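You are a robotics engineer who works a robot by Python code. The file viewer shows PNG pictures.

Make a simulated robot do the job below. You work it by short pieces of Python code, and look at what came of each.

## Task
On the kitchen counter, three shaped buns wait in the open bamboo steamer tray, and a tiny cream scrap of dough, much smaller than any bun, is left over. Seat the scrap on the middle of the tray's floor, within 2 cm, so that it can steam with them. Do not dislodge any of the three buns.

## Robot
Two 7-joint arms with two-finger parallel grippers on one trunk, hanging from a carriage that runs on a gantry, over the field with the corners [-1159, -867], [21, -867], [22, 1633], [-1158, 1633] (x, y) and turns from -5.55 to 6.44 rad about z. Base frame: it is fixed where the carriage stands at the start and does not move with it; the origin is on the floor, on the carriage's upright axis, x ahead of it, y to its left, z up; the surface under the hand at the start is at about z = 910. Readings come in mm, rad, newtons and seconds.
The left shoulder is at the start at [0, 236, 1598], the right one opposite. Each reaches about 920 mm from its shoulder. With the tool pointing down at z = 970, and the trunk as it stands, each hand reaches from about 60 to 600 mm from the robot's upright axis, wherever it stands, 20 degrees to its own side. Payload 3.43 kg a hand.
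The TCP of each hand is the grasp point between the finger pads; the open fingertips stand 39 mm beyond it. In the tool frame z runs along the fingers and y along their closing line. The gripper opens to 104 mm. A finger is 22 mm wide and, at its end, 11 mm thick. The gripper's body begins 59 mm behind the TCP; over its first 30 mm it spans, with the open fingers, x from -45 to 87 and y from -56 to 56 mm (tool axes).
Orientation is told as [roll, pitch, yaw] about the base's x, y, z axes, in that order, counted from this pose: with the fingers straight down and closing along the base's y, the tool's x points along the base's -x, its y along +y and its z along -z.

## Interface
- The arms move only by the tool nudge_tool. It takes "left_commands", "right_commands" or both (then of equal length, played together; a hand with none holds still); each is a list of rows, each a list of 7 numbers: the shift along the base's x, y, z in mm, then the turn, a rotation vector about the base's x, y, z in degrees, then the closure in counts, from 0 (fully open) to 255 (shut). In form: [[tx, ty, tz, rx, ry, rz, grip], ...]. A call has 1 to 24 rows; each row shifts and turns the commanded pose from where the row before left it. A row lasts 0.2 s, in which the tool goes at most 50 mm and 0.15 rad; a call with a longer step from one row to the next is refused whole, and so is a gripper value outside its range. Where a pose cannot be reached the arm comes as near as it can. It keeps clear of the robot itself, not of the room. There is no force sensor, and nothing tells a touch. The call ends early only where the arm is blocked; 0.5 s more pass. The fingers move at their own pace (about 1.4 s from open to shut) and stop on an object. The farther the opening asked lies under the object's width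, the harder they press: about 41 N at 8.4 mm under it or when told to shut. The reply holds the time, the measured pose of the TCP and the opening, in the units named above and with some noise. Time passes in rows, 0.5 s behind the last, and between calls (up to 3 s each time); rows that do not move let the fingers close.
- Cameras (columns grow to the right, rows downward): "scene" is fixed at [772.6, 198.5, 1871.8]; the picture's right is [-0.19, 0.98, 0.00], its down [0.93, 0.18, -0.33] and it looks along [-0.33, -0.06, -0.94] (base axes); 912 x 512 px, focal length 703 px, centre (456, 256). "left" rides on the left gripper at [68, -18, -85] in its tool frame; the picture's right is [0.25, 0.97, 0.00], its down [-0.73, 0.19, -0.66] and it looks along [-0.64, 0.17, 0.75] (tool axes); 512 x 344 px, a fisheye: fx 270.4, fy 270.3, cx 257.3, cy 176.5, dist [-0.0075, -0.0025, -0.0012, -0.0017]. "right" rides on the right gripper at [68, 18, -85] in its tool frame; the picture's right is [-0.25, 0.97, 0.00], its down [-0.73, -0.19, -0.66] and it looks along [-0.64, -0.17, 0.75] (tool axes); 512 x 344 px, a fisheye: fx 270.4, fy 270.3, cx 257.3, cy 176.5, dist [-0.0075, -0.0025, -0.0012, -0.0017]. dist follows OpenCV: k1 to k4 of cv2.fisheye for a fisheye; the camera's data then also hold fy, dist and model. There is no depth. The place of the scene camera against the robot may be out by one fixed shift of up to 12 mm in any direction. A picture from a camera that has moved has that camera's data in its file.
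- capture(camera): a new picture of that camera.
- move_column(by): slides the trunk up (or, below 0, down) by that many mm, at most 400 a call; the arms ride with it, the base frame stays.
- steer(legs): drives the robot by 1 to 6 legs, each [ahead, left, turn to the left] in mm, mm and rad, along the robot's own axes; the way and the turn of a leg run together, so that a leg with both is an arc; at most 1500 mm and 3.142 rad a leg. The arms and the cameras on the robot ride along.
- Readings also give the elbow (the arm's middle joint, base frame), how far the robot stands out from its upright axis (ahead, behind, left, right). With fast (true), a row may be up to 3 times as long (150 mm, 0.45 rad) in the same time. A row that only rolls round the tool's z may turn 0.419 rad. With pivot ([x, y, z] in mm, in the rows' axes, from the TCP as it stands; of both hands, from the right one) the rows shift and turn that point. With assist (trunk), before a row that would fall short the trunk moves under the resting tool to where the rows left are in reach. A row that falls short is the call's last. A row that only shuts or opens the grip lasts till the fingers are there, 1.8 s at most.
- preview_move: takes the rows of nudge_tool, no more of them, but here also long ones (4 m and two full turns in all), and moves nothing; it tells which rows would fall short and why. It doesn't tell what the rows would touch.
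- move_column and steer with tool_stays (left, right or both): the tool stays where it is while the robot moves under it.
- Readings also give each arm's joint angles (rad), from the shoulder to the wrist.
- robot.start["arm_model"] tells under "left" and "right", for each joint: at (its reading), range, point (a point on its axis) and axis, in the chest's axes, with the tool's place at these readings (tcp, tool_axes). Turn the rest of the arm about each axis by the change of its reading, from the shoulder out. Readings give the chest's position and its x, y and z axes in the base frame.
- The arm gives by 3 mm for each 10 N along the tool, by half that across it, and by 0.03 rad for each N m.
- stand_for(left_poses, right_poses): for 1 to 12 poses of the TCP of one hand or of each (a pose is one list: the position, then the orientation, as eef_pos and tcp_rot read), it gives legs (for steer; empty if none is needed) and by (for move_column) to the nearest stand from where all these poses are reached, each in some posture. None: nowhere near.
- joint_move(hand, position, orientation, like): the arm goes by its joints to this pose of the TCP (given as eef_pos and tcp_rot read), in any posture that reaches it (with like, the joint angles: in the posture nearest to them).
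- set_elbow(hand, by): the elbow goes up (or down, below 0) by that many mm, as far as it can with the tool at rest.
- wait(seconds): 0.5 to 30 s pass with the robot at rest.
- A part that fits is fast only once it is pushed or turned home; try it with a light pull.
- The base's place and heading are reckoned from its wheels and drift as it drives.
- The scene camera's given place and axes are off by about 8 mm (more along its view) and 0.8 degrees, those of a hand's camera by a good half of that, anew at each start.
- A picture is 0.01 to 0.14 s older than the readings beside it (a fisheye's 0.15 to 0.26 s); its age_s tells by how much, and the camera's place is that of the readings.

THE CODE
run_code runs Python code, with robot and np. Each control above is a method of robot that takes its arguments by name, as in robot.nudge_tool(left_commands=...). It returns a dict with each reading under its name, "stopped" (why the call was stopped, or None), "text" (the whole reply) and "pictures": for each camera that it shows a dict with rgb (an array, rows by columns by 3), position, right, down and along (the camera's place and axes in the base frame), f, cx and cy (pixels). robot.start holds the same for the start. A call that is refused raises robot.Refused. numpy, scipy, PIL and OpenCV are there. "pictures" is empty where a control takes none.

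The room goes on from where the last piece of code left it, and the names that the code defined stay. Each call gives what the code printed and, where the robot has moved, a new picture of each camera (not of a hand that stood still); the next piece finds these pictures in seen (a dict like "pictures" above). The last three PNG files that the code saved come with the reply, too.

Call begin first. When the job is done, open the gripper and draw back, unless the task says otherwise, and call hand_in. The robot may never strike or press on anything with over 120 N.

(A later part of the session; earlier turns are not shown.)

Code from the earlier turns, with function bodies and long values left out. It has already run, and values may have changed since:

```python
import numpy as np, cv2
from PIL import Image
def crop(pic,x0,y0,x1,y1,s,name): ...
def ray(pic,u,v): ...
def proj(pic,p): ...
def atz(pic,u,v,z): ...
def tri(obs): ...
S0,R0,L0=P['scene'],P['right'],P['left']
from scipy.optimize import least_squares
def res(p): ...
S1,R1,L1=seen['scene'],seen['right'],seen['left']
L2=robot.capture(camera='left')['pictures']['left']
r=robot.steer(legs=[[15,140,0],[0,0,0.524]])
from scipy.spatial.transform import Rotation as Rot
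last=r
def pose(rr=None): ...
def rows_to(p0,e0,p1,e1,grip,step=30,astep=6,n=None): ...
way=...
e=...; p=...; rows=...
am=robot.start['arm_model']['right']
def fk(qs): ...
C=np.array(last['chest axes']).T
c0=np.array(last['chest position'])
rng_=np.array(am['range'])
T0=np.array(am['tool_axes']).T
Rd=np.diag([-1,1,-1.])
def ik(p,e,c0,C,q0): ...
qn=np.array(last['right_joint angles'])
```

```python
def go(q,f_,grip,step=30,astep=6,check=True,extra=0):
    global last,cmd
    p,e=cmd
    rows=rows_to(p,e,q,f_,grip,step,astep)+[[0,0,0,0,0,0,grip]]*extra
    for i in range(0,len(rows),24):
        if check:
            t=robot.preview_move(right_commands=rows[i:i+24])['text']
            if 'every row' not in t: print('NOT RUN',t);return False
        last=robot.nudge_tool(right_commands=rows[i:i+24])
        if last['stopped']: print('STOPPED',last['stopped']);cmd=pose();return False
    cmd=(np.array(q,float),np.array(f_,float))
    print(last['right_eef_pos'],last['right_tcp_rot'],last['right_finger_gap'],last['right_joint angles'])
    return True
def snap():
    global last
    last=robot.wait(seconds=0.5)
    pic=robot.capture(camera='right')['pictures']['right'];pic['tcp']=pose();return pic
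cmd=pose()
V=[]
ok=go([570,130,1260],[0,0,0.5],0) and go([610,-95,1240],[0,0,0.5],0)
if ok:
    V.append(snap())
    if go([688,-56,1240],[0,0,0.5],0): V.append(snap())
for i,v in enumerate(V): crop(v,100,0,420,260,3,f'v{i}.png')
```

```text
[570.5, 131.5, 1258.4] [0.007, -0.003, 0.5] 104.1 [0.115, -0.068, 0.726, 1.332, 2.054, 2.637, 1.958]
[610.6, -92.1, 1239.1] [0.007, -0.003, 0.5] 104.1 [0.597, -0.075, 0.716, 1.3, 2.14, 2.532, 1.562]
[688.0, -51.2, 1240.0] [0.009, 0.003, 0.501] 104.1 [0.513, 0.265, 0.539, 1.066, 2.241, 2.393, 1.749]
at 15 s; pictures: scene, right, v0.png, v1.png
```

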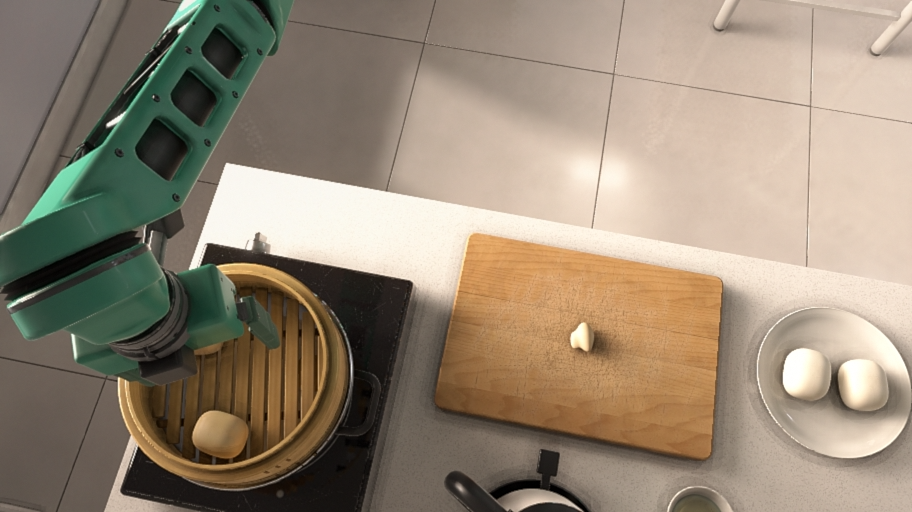

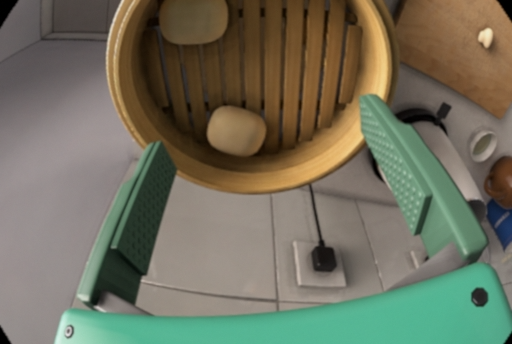

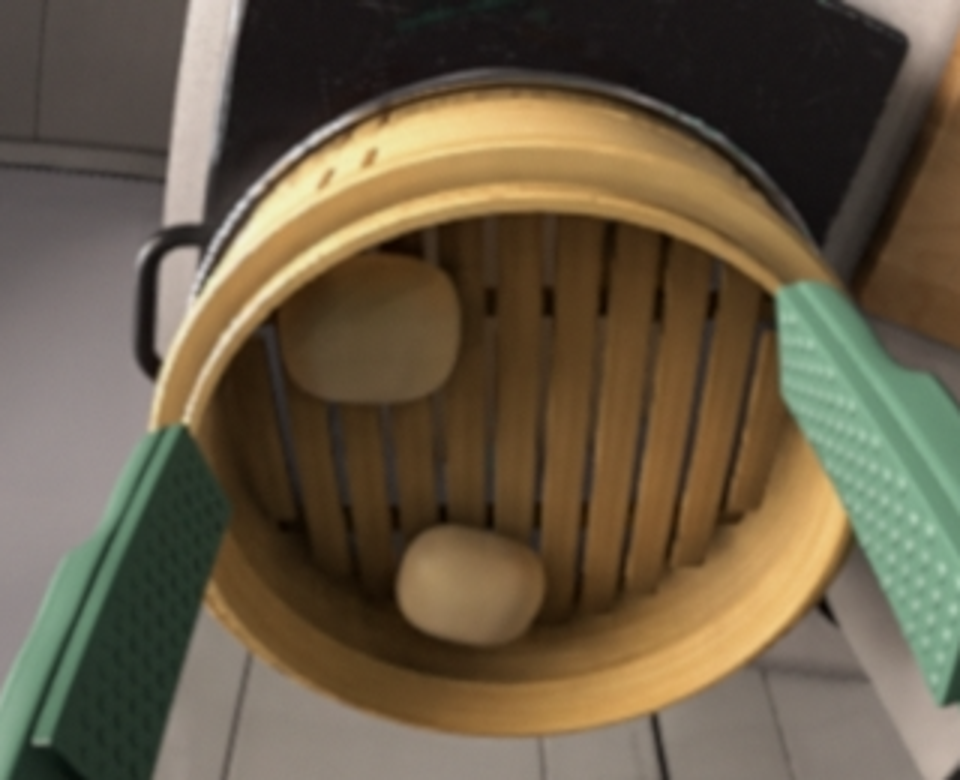

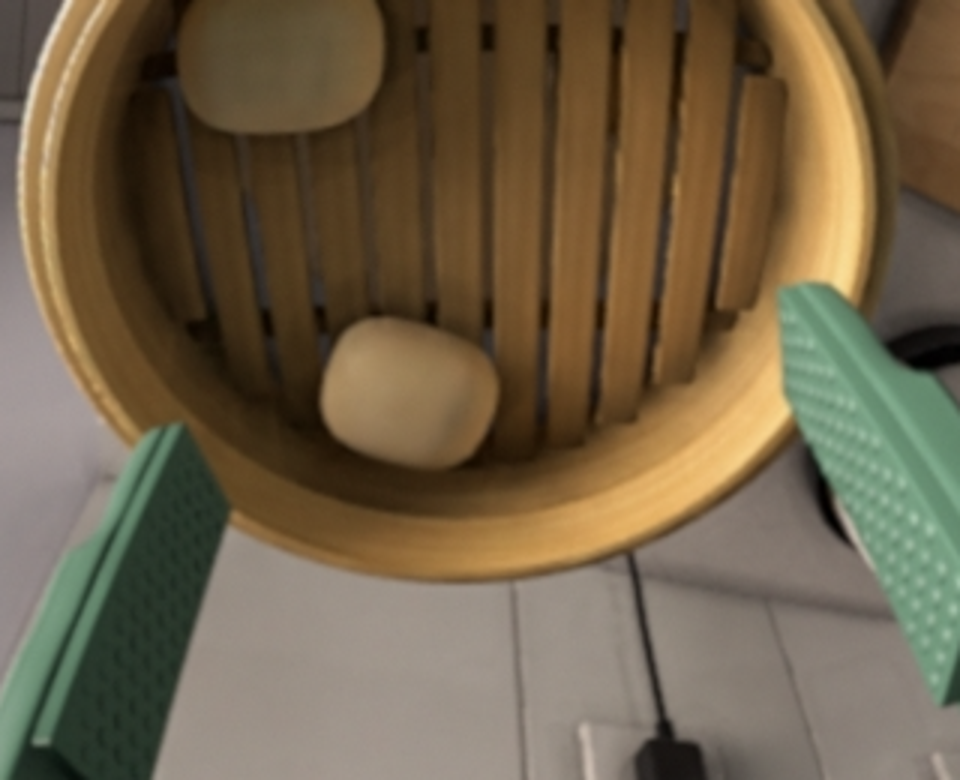

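```python
def ortho(pic,c,z,half=120,res=0.5):
    # image: right=+y, down=+x
    g=np.arange(-half,half,res);Y,X=np.meshgrid(c[1]+g,c[0]+g)
    uv=proj(pic,np.c_[X.ravel(),Y.ravel(),np.full(X.size,z)]).astype(np.float32)
    return cv2.remap(pic['rgb'],uv[:,0].reshape(X.shape),uv[:,1].reshape(X.shape),cv2.INTER_CUBIC)
c3=lambda x,y:(100+(x+.5)/3-.5,(y+.5)/3-.5)
c4=lambda x,y:(150+(x+.5)/4-.5,(y+.5)/4-.5)
for a,b,c in [((765,510),(752,308),(820,380)),((728,513),(718,308),(785,392)),((702,565),(693,380),(800,478)),((657,592),(637,418),(768,535)),((612,610),(585,445),(728,580))]:
    print(tri([(V[0],*c3(*a)),(V[1],*c3(*b))]),tri([(V[0],*c3(*a)),(V[1],*c3(*b)),(R1,*c4(*c))]))
for a,b in [((490,303),(487,38)),((548,302),(553,40)),((604,303),(617,42)),((490,515),(487,312)),((540,518),(545,315)),((350,517),(320,320))]:
    print('bar',tri([(V[0],*c3(*a)),(V[1],*c3(*b))]))
ims=[ortho(p_,[688,-56],1095) for p_ in (V[0],V[1],R1,S0)]
for im in ims: cv2.drawMarker(im,(240,240),(255,0,0),cv2.MARKER_CROSS,20,1);cv2.circle(im,(240,240),180,(255,0,0),1)
Image.fromarray(np.vstack([np.hstack(ims[:2]),np.hstack(ims[2:])])).save('a.png')
```

```text
(array([ 701.1,   46.4, 1095.1]), [np.float64(1.1), np.float64(1.1)]) (array([ 697. ,   41.6, 1102.1]), [np.float64(1.6), np.float64(1.9), np.float64(1.6)])
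(array([ 704.7,   33. , 1096.6]), [np.float64(0.6), np.float64(0.6)]) (array([ 701.7,   30.7, 1099.8]), [np.float64(0.9), np.float64(1.9), np.float64(2.5)])
(array([ 732.4,   35. , 1096.4]), [np.float64(1.0), np.float64(1.0)]) (array([ 729.7,   32.7, 1100. ]), [np.float64(0.8), np.float64(1.5), np.float64(0.9)])
(array([ 752.8,   23.2, 1094.5]), [np.float64(0.4), np.float64(0.4)]) (array([ 749.8,   21.2, 1097.9]), [np.float64(0.3), np.float64(1.1), np.float64(1.0)])
(array([ 770.7,   10.4, 1091. ]), [np.float64(0.5), np.float64(0.5)]) (array([ 764.8,    7.1, 1097.5]), [np.float64(0.4), np.float64(1.8), np.float64(1.4)])
bar (array([ 646.5,  -67. , 1089. ]), [np.float64(9.3), np.float64(9.3)])
bar (array([ 642.2,  -49. , 1088.1]), [np.float64(9.2), np.float64(9.2)])
bar (array([ 637.1,  -32. , 1090.2]), [np.float64(9.1), np.float64(9.1)])
bar (array([ 732.1,  -44.7, 1088.5]), [np.float64(9.1), np.float64(9.1)])
bar (array([ 726.3,  -27. , 1092.5]), [np.float64(8.9), np.float64(8.9)])
bar (array([ 753.6,  -97.2, 1077.8]), [np.float64(8.6), np.float64(8.6)])
at 15 s; pictures: a.png
```

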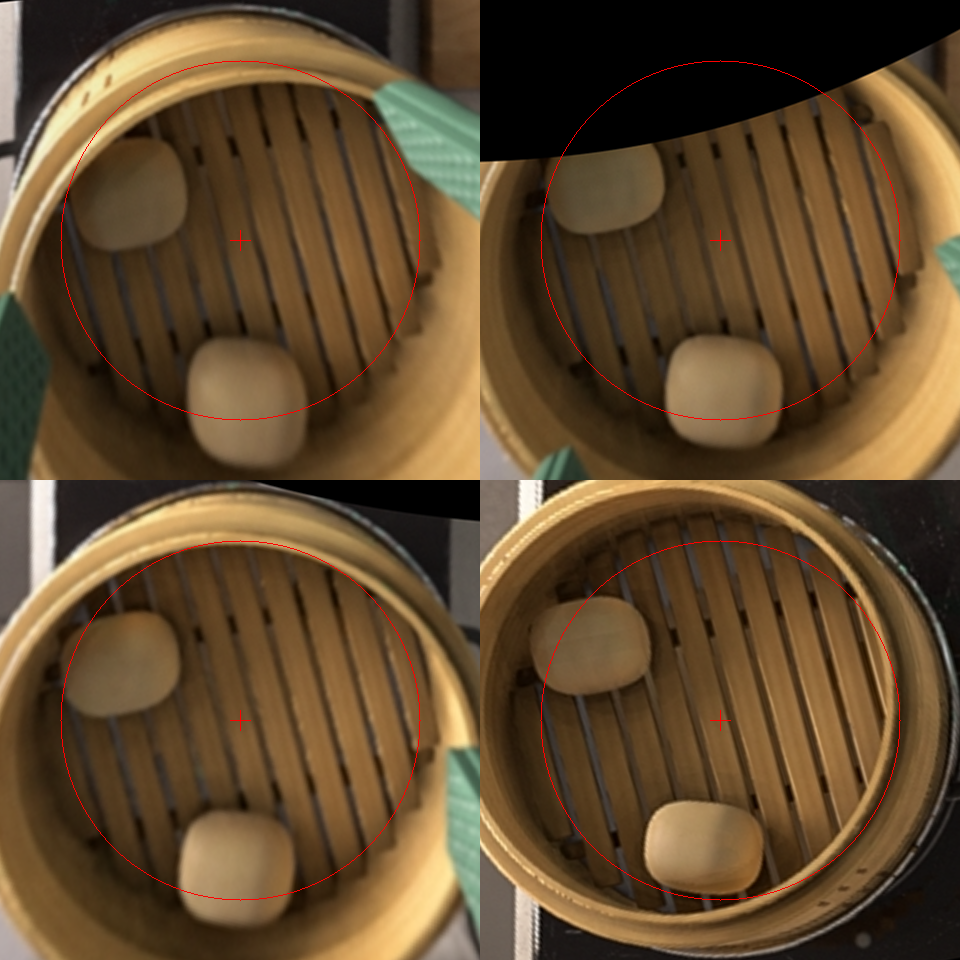

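```python
_go=go
def go(q,f_,grip,**k):
    global cmd
    cmd=pose(); return _go(q,f_,grip,**k)
ok=go([600,130,1260],[0,0,0.45],0) and go([520,325,1285],[0,0,0.31],0)
if ok:
    last=robot.move_column(by=-215);print(last['text'])
    W=[snap()]
    if go([450,298,1070],[0,0,0.31],0): W.append(snap())
for i,v in enumerate(W): crop(v,0,0,512,344,2,f'w{i}.png')
```

```text
[601.1, 129.2, 1261.1] [-0.008, 0.001, 0.449] 104.1 [0.138, 0.068, 0.634, 1.278, 2.056, 2.615, 1.998]
[517.5, 324.5, 1284.5] [0.008, -0.003, 0.312] 104.1 [-0.258, 0.286, 0.482, 1.236, 2.032, 2.66, 2.501]
time_s: 22.9
left_eef_pos: [154.3, 673.2, 1072.2]
left_tcp_rot: [0.002, 0.0, 0.525]
left_finger_gap: 103.8
left_joint angles: [0.375, -0.354, 0.942, 1.475, 1.843, 2.866, 1.468]
left_elbow: [-62.0, 395.6, 1143.6]
right_eef_pos: [517.5, 325.6, 1071.2]
right_tcp_rot: [0.01, -0.005, 0.312]
right_finger_gap: 104.1
right_joint angles: [-0.258, 0.272, 0.51, 1.213, 2.059, 2.63, 2.527]
right_elbow: [263.5, 70.1, 1166.0]
trunk travel left (down, up): [-419.0, 221.0]
robot x, y, heading: [13.4, 141.3, 0.521]
stands out: [588.0, 139.0, 454.0, 322.0]
chest position: [15.3, 144.7, 1408.1]
chest axes: [[0.8649, 0.5019, 0.0], [-0.5019, 0.8649, 0.0], [0.0, 0.0, 1.0]]
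[451.6, 295.9, 1069.7] [-0.005, 0.0, 0.301] 104.1 [-0.318, -0.033, 0.7, 1.367, 1.922, 2.773, 2.466]
at 25 s; pictures: scene, right, left, w0.png, w1.png
```

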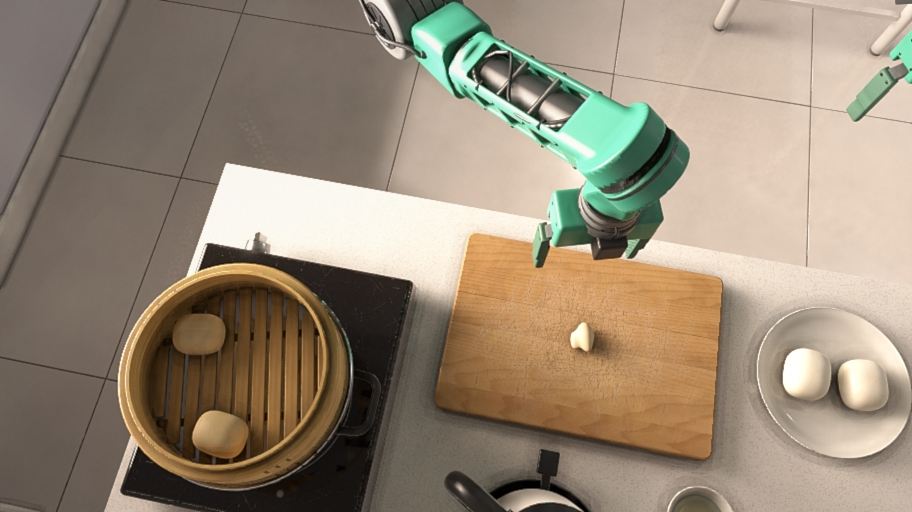

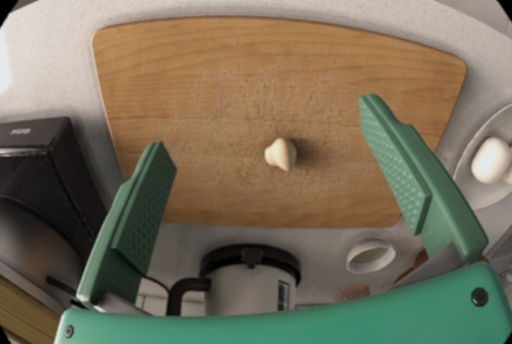

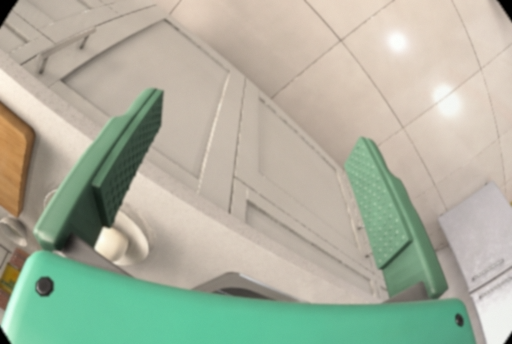

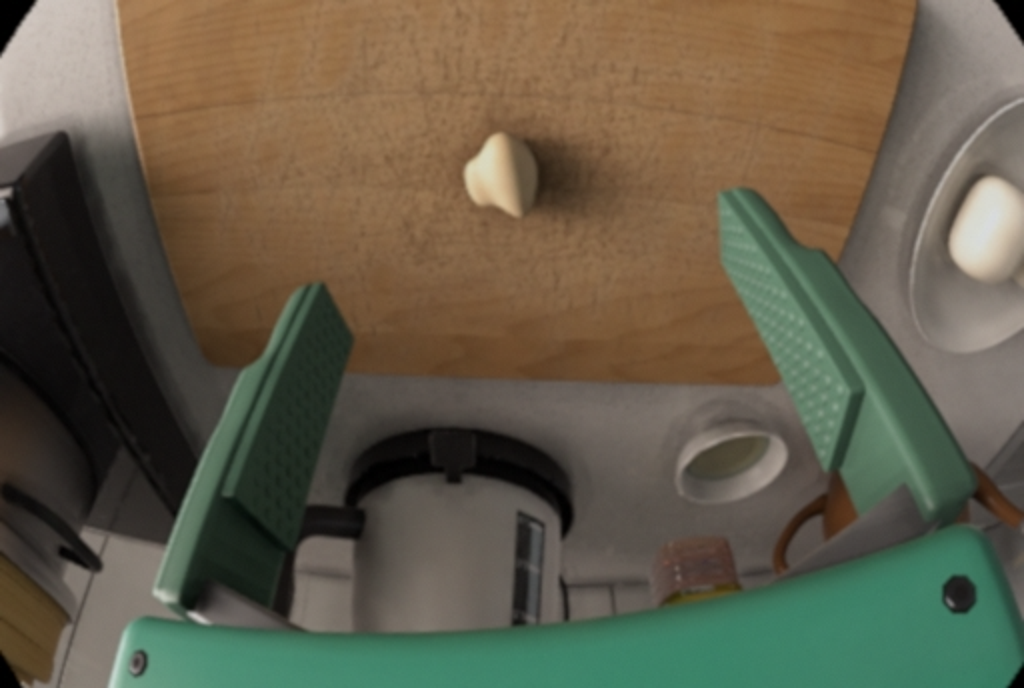

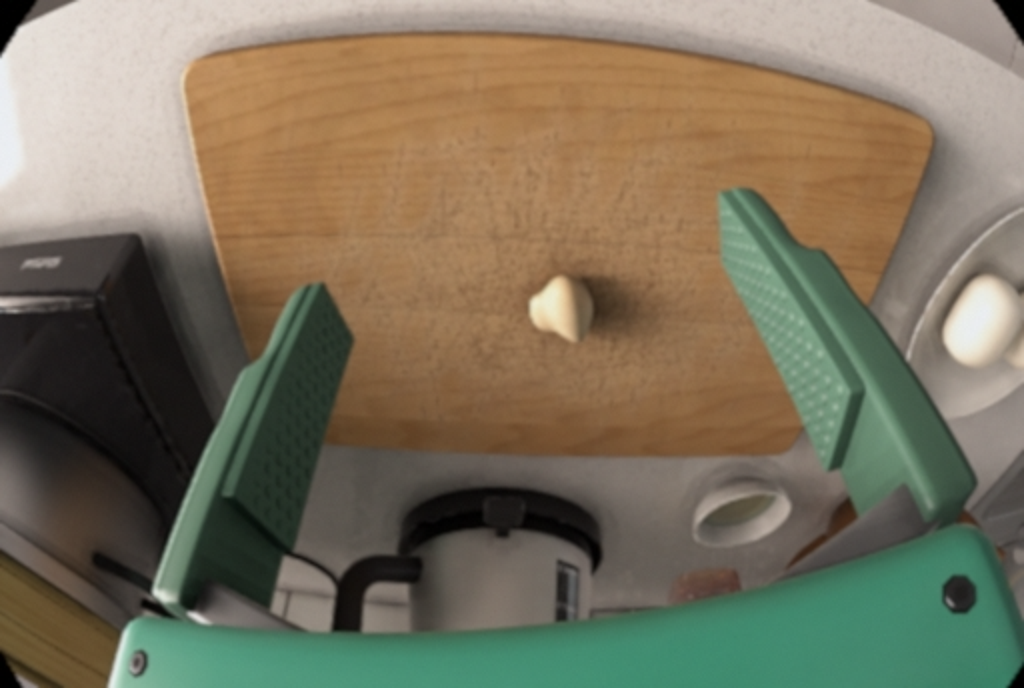

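```python
if go([490,312,1005],[0,0,0.31],0): W.append(snap())
if go([532,325,1020],[0,0,0.31],0): W.append(snap())
def hp(im):
    g=cv2.cvtColor(im,cv2.COLOR_RGB2GRAY).astype(np.float32)
    return cv2.GaussianBlur(g,(0,0),1.5)-cv2.GaussianBlur(g,(0,0),6)
def sweep(a,b,c,zs,half,mask=None):
    out=[]
    for z in zs:
        A,B=hp(ortho(a,c,z,half)),hp(ortho(b,c,z,half))
        m=12
        rr=cv2.matchTemplate(A,B[m:-m,m:-m],cv2.TM_CCOEFF_NORMED)
        i,j=np.unravel_index(rr.argmax(),rr.shape)
        out.append((z,round(float(rr.max()),2),(i-m)*.5,(j-m)*.5))
    return out
for a,b in ((0,1),(0,2),(1,2),(1,3),(2,3)):
    print(a,b,[(z,c,float(x),float(y)) for z,c,x,y in sweep(W[a],W[b],[575,335],range(920,940,4),22)])
ims=[ortho(p_,[532,325],940,60,0.25) for p_ in W]
for im in ims: cv2.drawMarker(im,(240,240),(255,0,0),cv2.MARKER_CROSS,20,1)
Image.fromarray(np.vstack([np.hstack(ims[:2]),np.hstack(ims[2:])])).save('a.png')
```

```text
[488.1, 312.4, 1005.4] [-0.001, 0.006, 0.312] 104.1 [-0.283, 0.171, 0.398, 1.333, 2.197, 2.452, 2.691]
[532.2, 328.1, 1016.9] [0.0, -0.001, 0.304] 104.1 [-0.246, 0.34, 0.347, 1.189, 2.236, 2.393, 2.704]
0 1 [(920, 0.79, -6.0, -2.5), (924, 0.9, -6.0, -3.0), (928, 0.89, -5.0, -2.5), (932, 0.85, -3.5, -1.5), (936, 0.67, -3.0, -1.5)]
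0 2 [(920, 0.42, -6.0, 3.5), (924, 0.54, -6.0, 1.0), (928, 0.75, -6.0, -1.0), (932, 0.78, -5.5, -1.5), (936, 0.74, -4.5, -1.5)]
1 2 [(920, 0.96, -3.5, 0.5), (924, 0.96, -3.0, 0.5), (928, 0.95, -2.5, 0.5), (932, 0.95, -2.0, 0.0), (936, 0.93, -1.5, 0.0)]
1 3 [(920, 0.89, 5.0, 3.0), (924, 0.88, 4.0, 2.5), (928, 0.86, 2.5, 1.5), (932, 0.78, 1.5, 0.5), (936, 0.64, 0.0, -0.5)]
2 3 [(920, 0.69, 6.0, 0.5), (924, 0.81, 6.0, 1.0), (928, 0.83, 6.0, 2.0), (932, 0.72, 4.5, 1.5), (936, 0.44, 2.0, 0.0)]
at 28 s; pictures: scene, right, a.png
```

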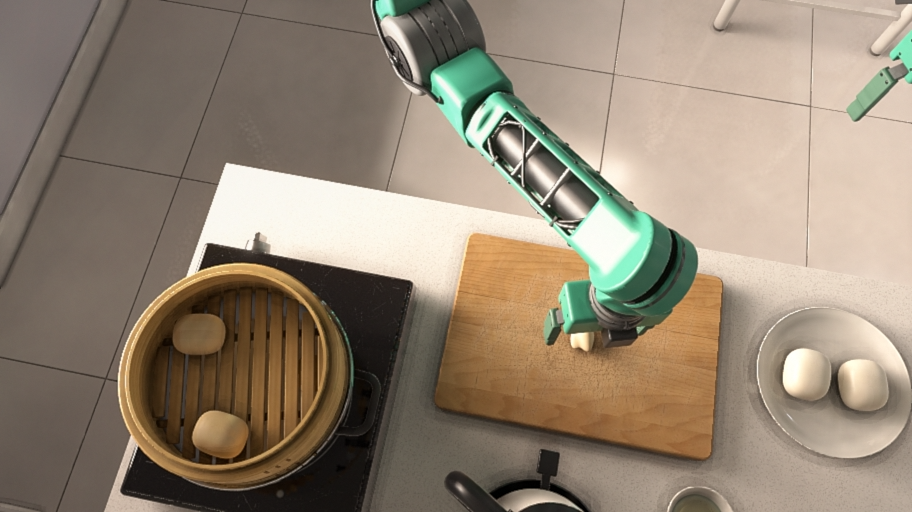

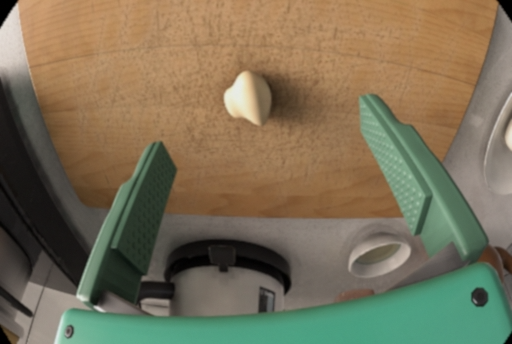

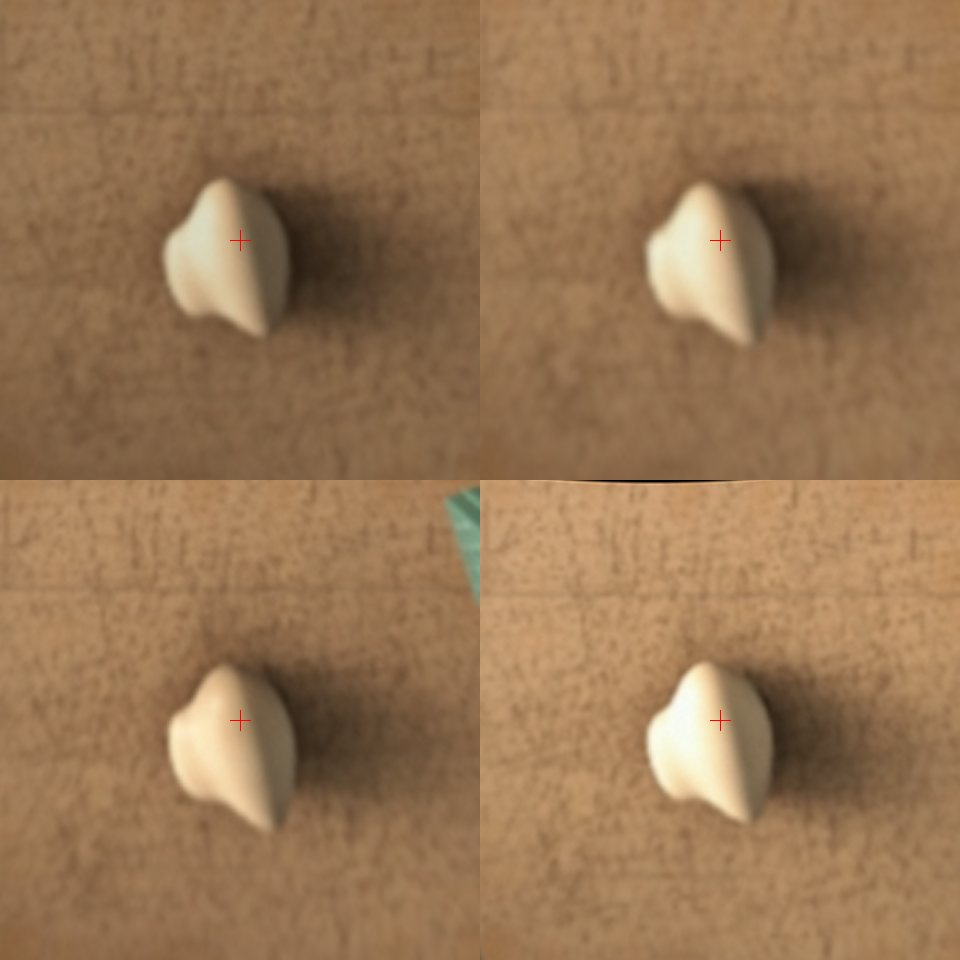

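```python
def toolR(e): return Rot.from_euler('xyz',e).as_matrix()@Rd
w=W[3];p,e=w['tcp'];Rt=toolR(e)
print(Rt.T@(w['position']-p))
tips=np.array([[sx*11,sy*52,39] for sy in (-1,1) for sx in (1,-1)])
uv=proj(w,(Rt@tips.T).T+p);print(uv)
im=np.array(Image.fromarray(w['rgb']).resize((512*8,344*8),Image.BICUBIC))
for u,v in uv: cv2.circle(im,(int((u+.5)*8),int((v+.5)*8)),5,(255,0,0),-1)
Image.fromarray(np.hstack([im[125*8:195*8,130*8:190*8],im[80*8:150*8,345*8:405*8]])).save('a.png')
# texture matches
def matches(a,b,z,pts,h=14,m=16):
    out=[]
    for c in pts:
        ua=proj(a,[c[0],c[1],z])[0];ub=proj(b,[c[0],c[1],z])[0]
        oa=ortho(a,c,z,h);ob=ortho(b,c,z,h+m*.5)
        bad=lambda o:((o[...,0].astype(int)-o[...,1])<12).mean()>0.002
        if bad(oa) or bad(ob): continue
        A=hp(oa);B=hp(ob)
        rr=cv2.matchTemplate(B,A,cv2.TM_CCOEFF_NORMED)
        i,j=np.unravel_index(rr.argmax(),rr.shape)
        if rr.max()<0.7 or min(i,j)==0 or max(i,j)==2*m: continue
        di=.5*(rr[i-1,j]-rr[i+1,j])/(rr[i-1,j]-2*rr[i,j]+rr[i+1,j]);dj=.5*(rr[i,j-1]-rr[i,j+1])/(rr[i,j-1]-2*rr[i,j]+rr[i,j+1])
        if rr[i,max(j-5,0)]>rr.max()-0.12 or rr[max(i-5,0),j]>rr.max()-0.12: continue
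        q=[c[0]+(i+di-m)*.5,c[1]+(j+dj-m)*.5,z]
        out.append((ua,proj(b,q)[0]))
    return out
grid=[(x,y) for x in range(440,640,15) for y in range(180,490,15) if np.hypot(x-540,y-328)>45]
M=[]
for a in range(4):
    for b in range(a+1,4):
        mm=matches(W[a],W[b],936,grid);print(a,b,len(mm));M+=[(a,b,x,y) for x,y in mm]
```

```text
[ 67.51828849  17.80505814 -86.70294472]
[[160.96644845 125.82204524]
 [176.65954614 156.0951165 ]
 [350.45820089  81.65095601]
 [353.36973318 118.24241934]]
0 1 103
0 2 94
0 3 101
1 2 116
1 3 71
2 3 67
at 28 s; pictures: a.png
```

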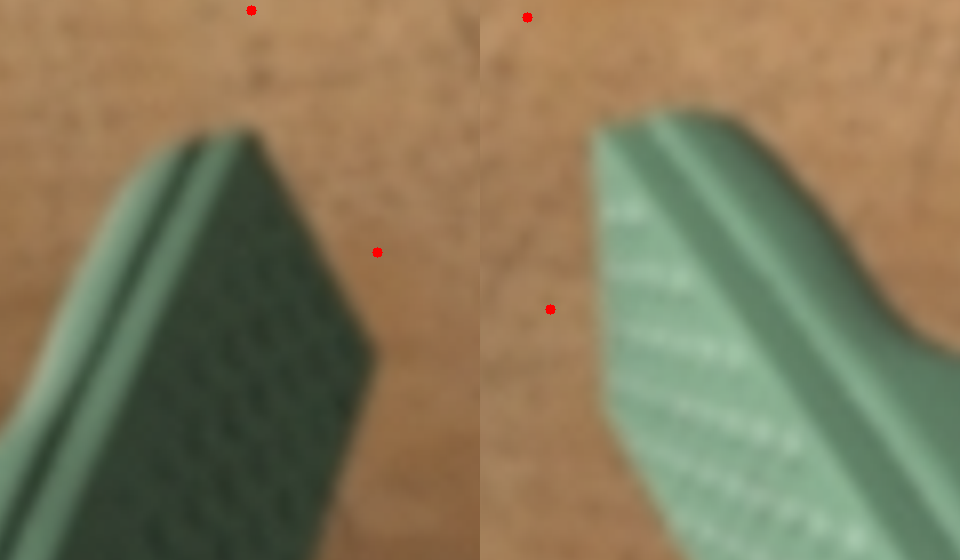

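```python
def corr(pic,x,dp=None):
    q=dict(pic);Rc=np.c_[pic['right'],pic['down'],pic['along']]
    R2=Rc@Rot.from_rotvec(x[:3]).as_matrix();pos=pic['position']+Rc@x[3:6]
    if dp is not None:
        R2=Rot.from_rotvec(dp[:3]).as_matrix()@R2;pos=pos+dp[3:]
    q['right'],q['down'],q['along']=R2.T;q['position']=pos;return q
def rays(pic,uv):
    x,y=(uv[:,0]-pic['cx'])/pic['f'],(uv[:,1]-pic['cy'])/pic['fy']
    td=np.hypot(x,y);k=pic['dist'];t=td.copy()
    for _ in range(10): t=td/(1+k[0]*t**2+k[1]*t**4+k[2]*t**6+k[3]*t**8)
    s=np.sin(t)/td
    return np.c_[x*s,y*s,np.cos(t)]@np.c_[pic['right'],pic['down'],pic['along']].T
G={}
for a,b,x,y in M: G.setdefault((a,b),[]).append(np.r_[x,y])
G={k:np.array(v) for k,v in G.items()}
def res(x):
    Wc=[corr(W[i],x[:6],x[7+6*i:13+6*i]) for i in range(4)];r=[]
    for (a,b),m in G.items():
        d=rays(Wc[a],m[:,:2]);o=Wc[a]['position'];q=o+d*((x[6]-o[2])/d[:,2])[:,None]
        r.append(((proj(Wc[b],q)-m[:,2:])/0.4).ravel())
    r.append(x[:3]/0.008);r.append(x[3:6]/3)
    r.append((x[7:].reshape(4,6)/np.array([.0015]*3+[.6]*3)).ravel())
    return np.concatenate(r)
x0=np.zeros(31);x0[6]=935
s=least_squares(res,x0,loss='soft_l1',x_scale='jac')
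print(np.degrees(s.x[:3]),s.x[3:7],np.std(s.fun));print(s.x[7:].reshape(4,6).round(4))
print(np.sqrt(np.diag(np.linalg.inv(s.jac.T@s.jac)))[:7])
XC=s.x[:6]
wc=corr(W[3],XC)
obs=np.array([[161,141],[176.5,169],[359.5,96],[360.5,130]])
for pic in (W[3],wc):
  for (u,v),sy in zip(obs,(-1,-1,1,1)):
    o,d=ray(pic,u,v);o=Rt.T@(o-p);d=Rt.T@d;print((o+d*(sy*52-o[1])/d[1]).round(1),end=' ')
  print()
Rl=Rd;pl=np.array(robot.start['left_eef_pos'])
for (u,v),sy in zip([(163,90),(161,127),(360,138),(346,166)],(-1,-1,1,1)):
    o,d=ray(L0,u,v);o=Rl.T@(o-pl);d=Rl.T@d;print((o+d*(sy*52-o[1])/d[1]).round(1),end=' ')
```

```text
[-0.17651101  0.1539668   0.14705639] [-2.24814426e-01 -1.02802360e-01 -5.08745988e-02  9.38151932e+02] 0.29735592127031785
[[ 2.000e-04  6.000e-04  1.400e-03  3.279e-01  2.252e-01 -4.880e-01]
 [-3.000e-04 -5.000e-04 -2.000e-04 -1.148e-01  4.480e-02  5.198e-01]
 [ 4.000e-04 -6.000e-04  3.000e-04  5.620e-02 -1.737e-01  3.461e-01]
 [-2.000e-04  4.000e-04 -1.700e-03 -2.502e-01 -8.970e-02 -3.686e-01]]
[2.31346075e-03 4.34577450e-03 4.99519608e-03 3.00811978e+00
 3.00081034e+00 2.99608699e+00 3.40153107e+00]
[  5.8 -52.   31.2] [-14.9 -52.   31.4] [ 9.3 52.  24.9] [-10.7  52.   26.2] 
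[  5.4 -52.   31.4] [-15.3 -52.   31.5] [ 9.2 52.  24.3] [-10.7  52.   25.4] 
[  6.8 -52.   43.2] [-17.5 -52.   45. ] [12.8 52.  28.8] [-5.3 52.  27.4]
at 28 s; pictures: none, as the robot has not moved
```

```python
F=[W[3]]
for g in (70,135):
    last=robot.nudge_tool(right_commands=[[0,0,0,0,0,0,g]]);pic=snap();pic['gap']=last['right_finger_gap'];F.append(pic);print(pic['gap'],pic['tcp'])
crop(F[1],130,70,410,250,4,'a.png');crop(F[2],130,70,410,250,4,'b.png')
# board height by the left camera alone
for a,b in ((L1,L2),(L0,L2),(L0,L1)):
    mm=matches(a,b,932,grid)
    if mm: 
        t=np.array([tri([(a,*x),(b,*y)])[0] for x,y in mm]);print(len(mm),np.median(t[:,2]),np.std(t[:,2]))
```

```text
74.7 (array([ 531.8,  328.1, 1016.7]), array([ 0.   , -0.003,  0.304]))
48.5 (array([ 531.8,  328.1, 1016.7]), array([ 0.   , -0.003,  0.304]))
104 933.2 1.088970644053122
58 932.25 1.1309148906495947
110 930.6 1.531579425687767
at 31 s; pictures: scene, right, a.png, b.png
```

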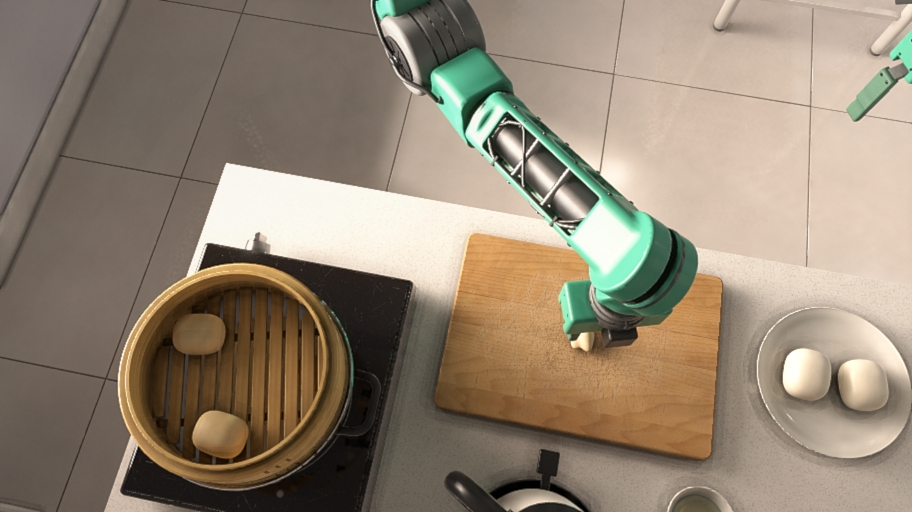

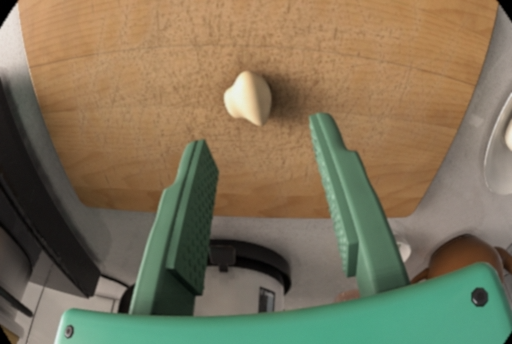

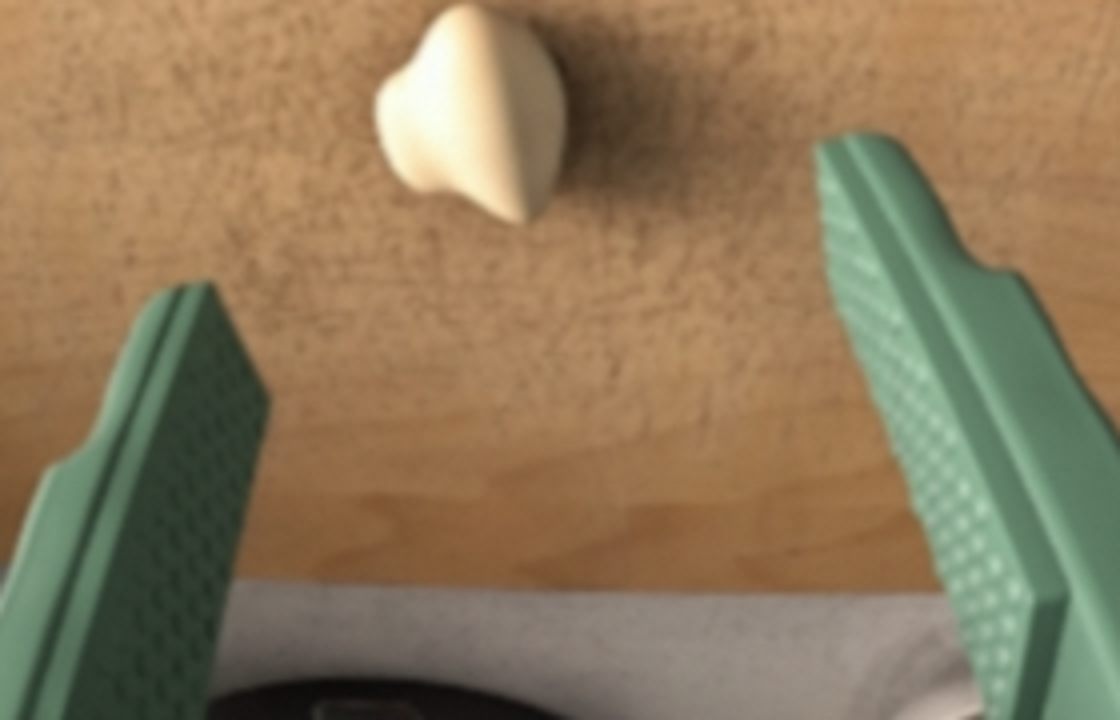

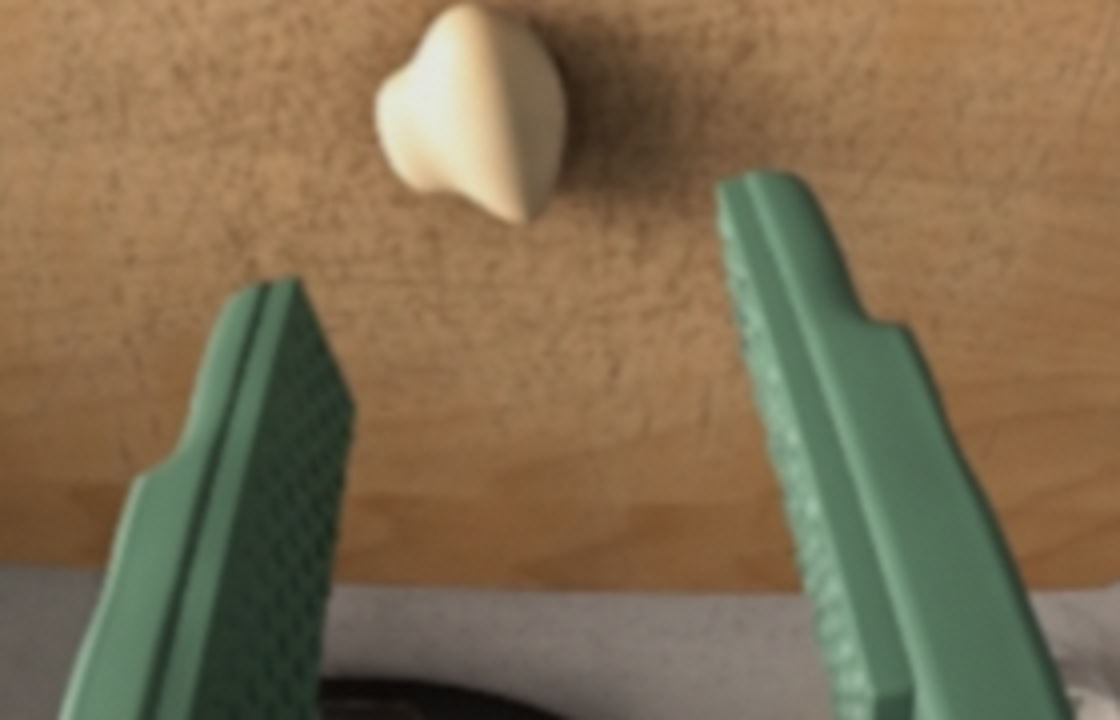

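```python
cc=lambda x,y:(130+(x+.5)/4-.5,70+(y+.5)/4-.5)
data={104.1:[(161,141),(359.5,96),(176.5,169)],74.7:[cc(211,282),cc(816,148),cc(271,402)],48.5:[cc(298,278),cc(718,187),cc(355,407)]}
p,e=W[3]['tcp'];Rt=toolR(e)
for g,(a,b,c) in data.items():
    o,da=ray(wc,*a);_,db=ray(wc,*b);_,dc=ray(wc,*c)
    o=Rt.T@(o-p);da,db,dc=Rt.T@da,Rt.T@db,Rt.T@dc
    t=np.linalg.lstsq(np.c_[-da,db],[0,g,0],rcond=None)[0]
    A=o+t[0]*da;B=o+t[1]*db;Cc=o+dc*(A[1]-o[1])/dc[1]
    print(g,A.round(1),B.round(1),Cc.round(1))
Wc=[corr(W[i],XC,s.x[7+6*i:13+6*i]) for i in range(4)]
# scrap visual hull from right camera views
def sil(pic):
    u,v=proj(pic,[538,323,946])[0].astype(int);h=50
    im=cv2.resize(pic['rgb'][v-h:v+h,u-h:u+h],None,fx=4,fy=4,interpolation=cv2.INTER_CUBIC)
    return im,(u-h,v-h)
ims=[ortho(p_,[538,323],948,40,0.166667) for p_ in Wc]
for im in ims: cv2.drawMarker(im,(240,240),(255,0,0),cv2.MARKER_CROSS,20,1)
Image.fromarray(np.vstack([np.hstack(ims[:2]),np.hstack(ims[2:])])).save('a.png')
```

```text
104.1 [  6.6 -50.6  29. ] [ 6.7 53.5 29.1] [-13.7 -50.6  29.2]
74.7 [  6.9 -36.   23.2] [ 6.7 38.7 23.1] [-13.2 -36.   23.1]
48.5 [  8.3 -22.5  16.4] [ 8.  26.  16.3] [-11.6 -22.5  16.1]
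at 31 s; pictures: a.png
```

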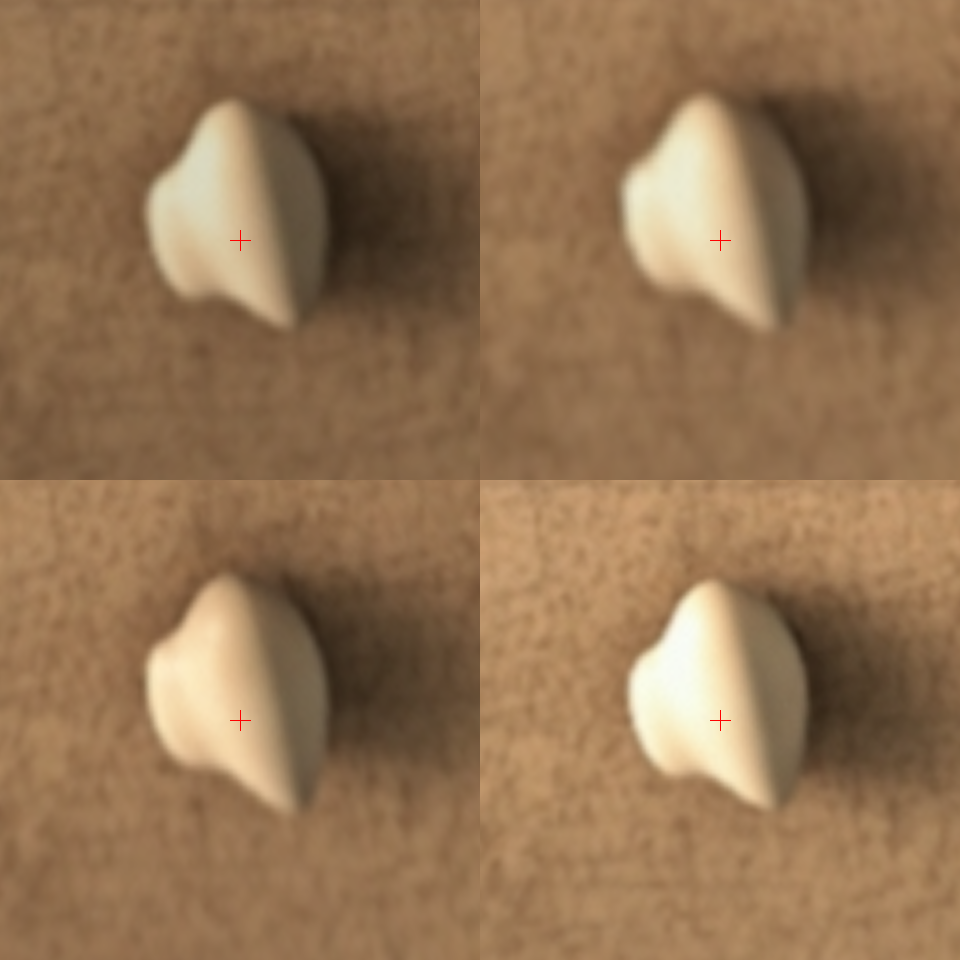

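```python
go([529.8,320.5,1000],[0,0,0.28],135,step=10)
go([529.8,320.5,972],[0,0,0.28],135,step=8)
g1=snap();print(g1['tcp'])
crop(g1,170,90,370,240,5,'a.png')
```

```text
[531.1, 319.9, 1001.0] [-0.001, -0.004, 0.284] 48.5 [-0.236, 0.314, 0.326, 1.213, 2.269, 2.346, 2.747]
[530.3, 320.6, 974.2] [0.0, 0.007, 0.282] 48.5 [-0.237, 0.326, 0.276, 1.189, 2.334, 2.255, 2.812]
(array([530.3, 320.4, 974. ]), array([0.   , 0.007, 0.282]))
at 34 s; pictures: scene, right, a.png
```

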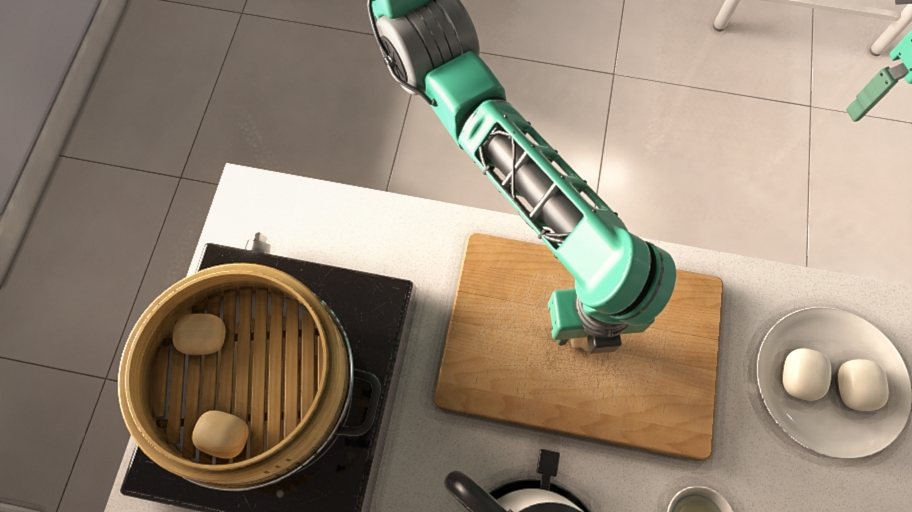

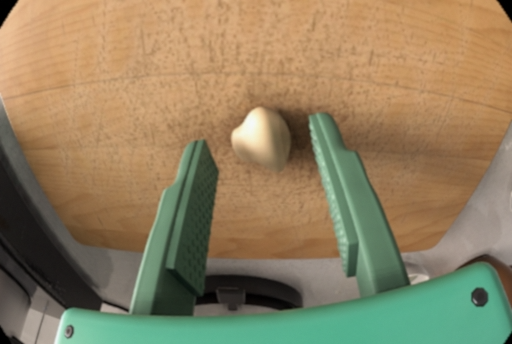

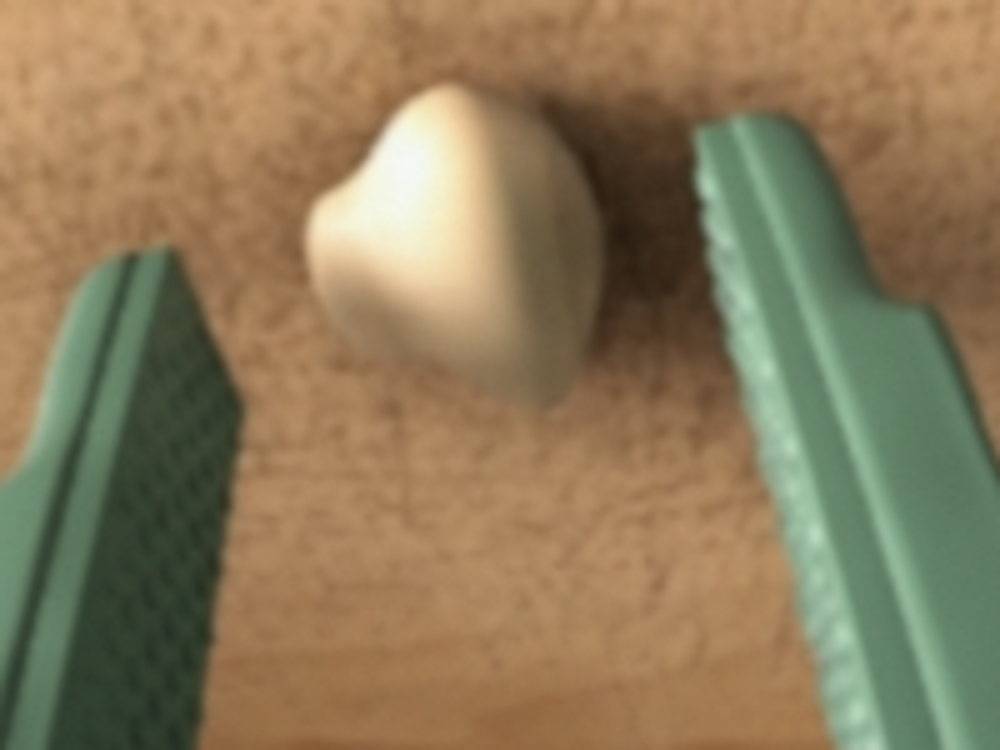

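```python
last=robot.nudge_tool(right_commands=[[0,0,0,0,0,0,155]])
go([529.8,320.5,960.5],[0,0,0.28],155,step=4)
g2=snap();print(g2['tcp'],last['right_finger_gap'])
crop(g2,170,90,370,240,5,'a.png')
for a in (Wc[2],Wc[3],Wc[0]):
    b=corr(g2,XC);mm=matches(a,b,938,grid)
    if mm:
        t=np.array([tri([(a,*x),(b,*y)])[0] for x,y in mm]);print(len(mm),np.median(t[:,2]),np.std(t[:,2]))
```

```text
[530.7, 321.0, 959.8] [0.001, -0.002, 0.283] 40.9 [-0.239, 0.33, 0.25, 1.18, 2.368, 2.192, 2.85]
(array([530.6, 320.9, 959.8]), array([ 0.001, -0.002,  0.283])) 40.9
26 936.1 1.808170967724217
59 938.2 0.8777533935120341
62 937.9 0.6684369921593215
at 36 s; pictures: scene, right, a.png
```

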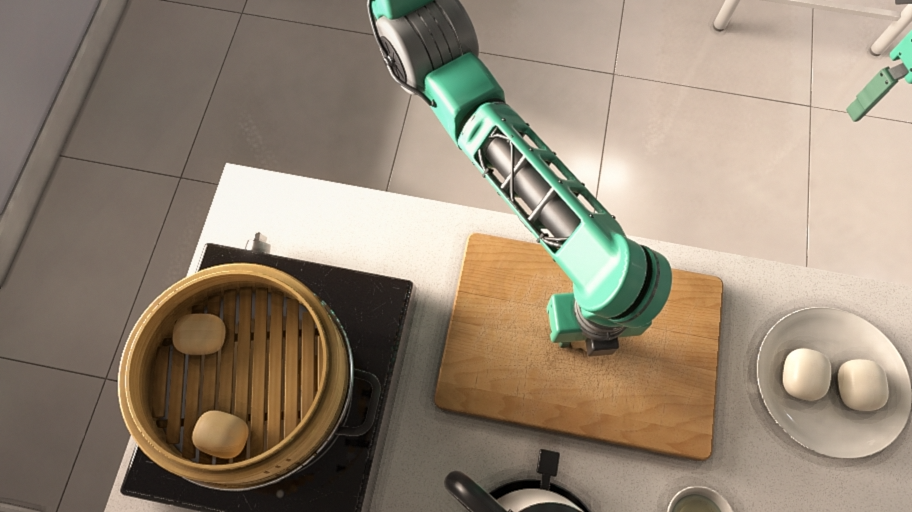

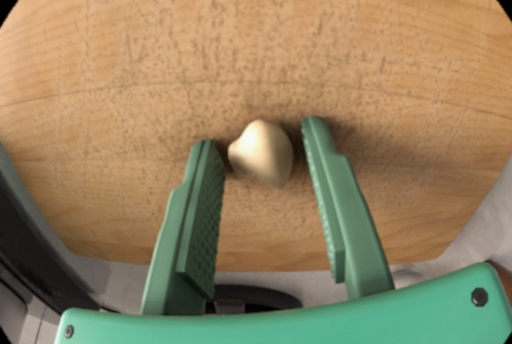

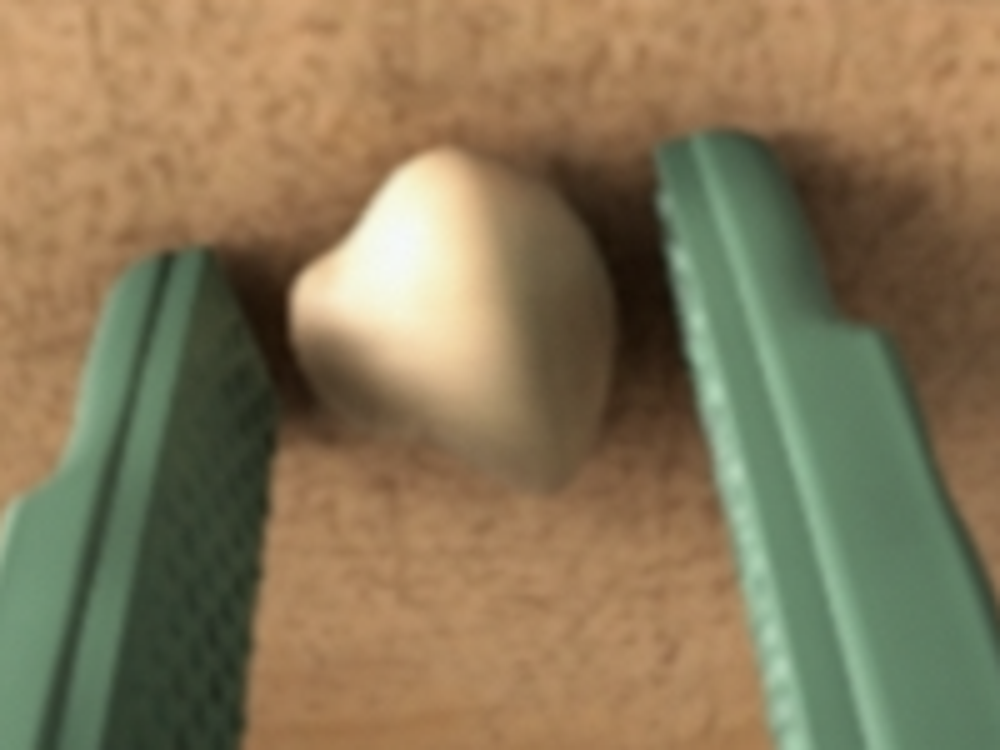

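```python
GR=191
last=robot.nudge_tool(right_commands=[[0,0,0,0,0,0,GR],[0,0,0,0,0,0,GR]])
g3=snap();print(g3['tcp'],last['right_finger_gap'])
crop(g3,170,90,370,240,5,'a.png')
```

```text
(array([530.6, 320.9, 959.8]), array([ 0.001, -0.002,  0.274])) 26.3
at 42 s; pictures: scene, right, a.png
```

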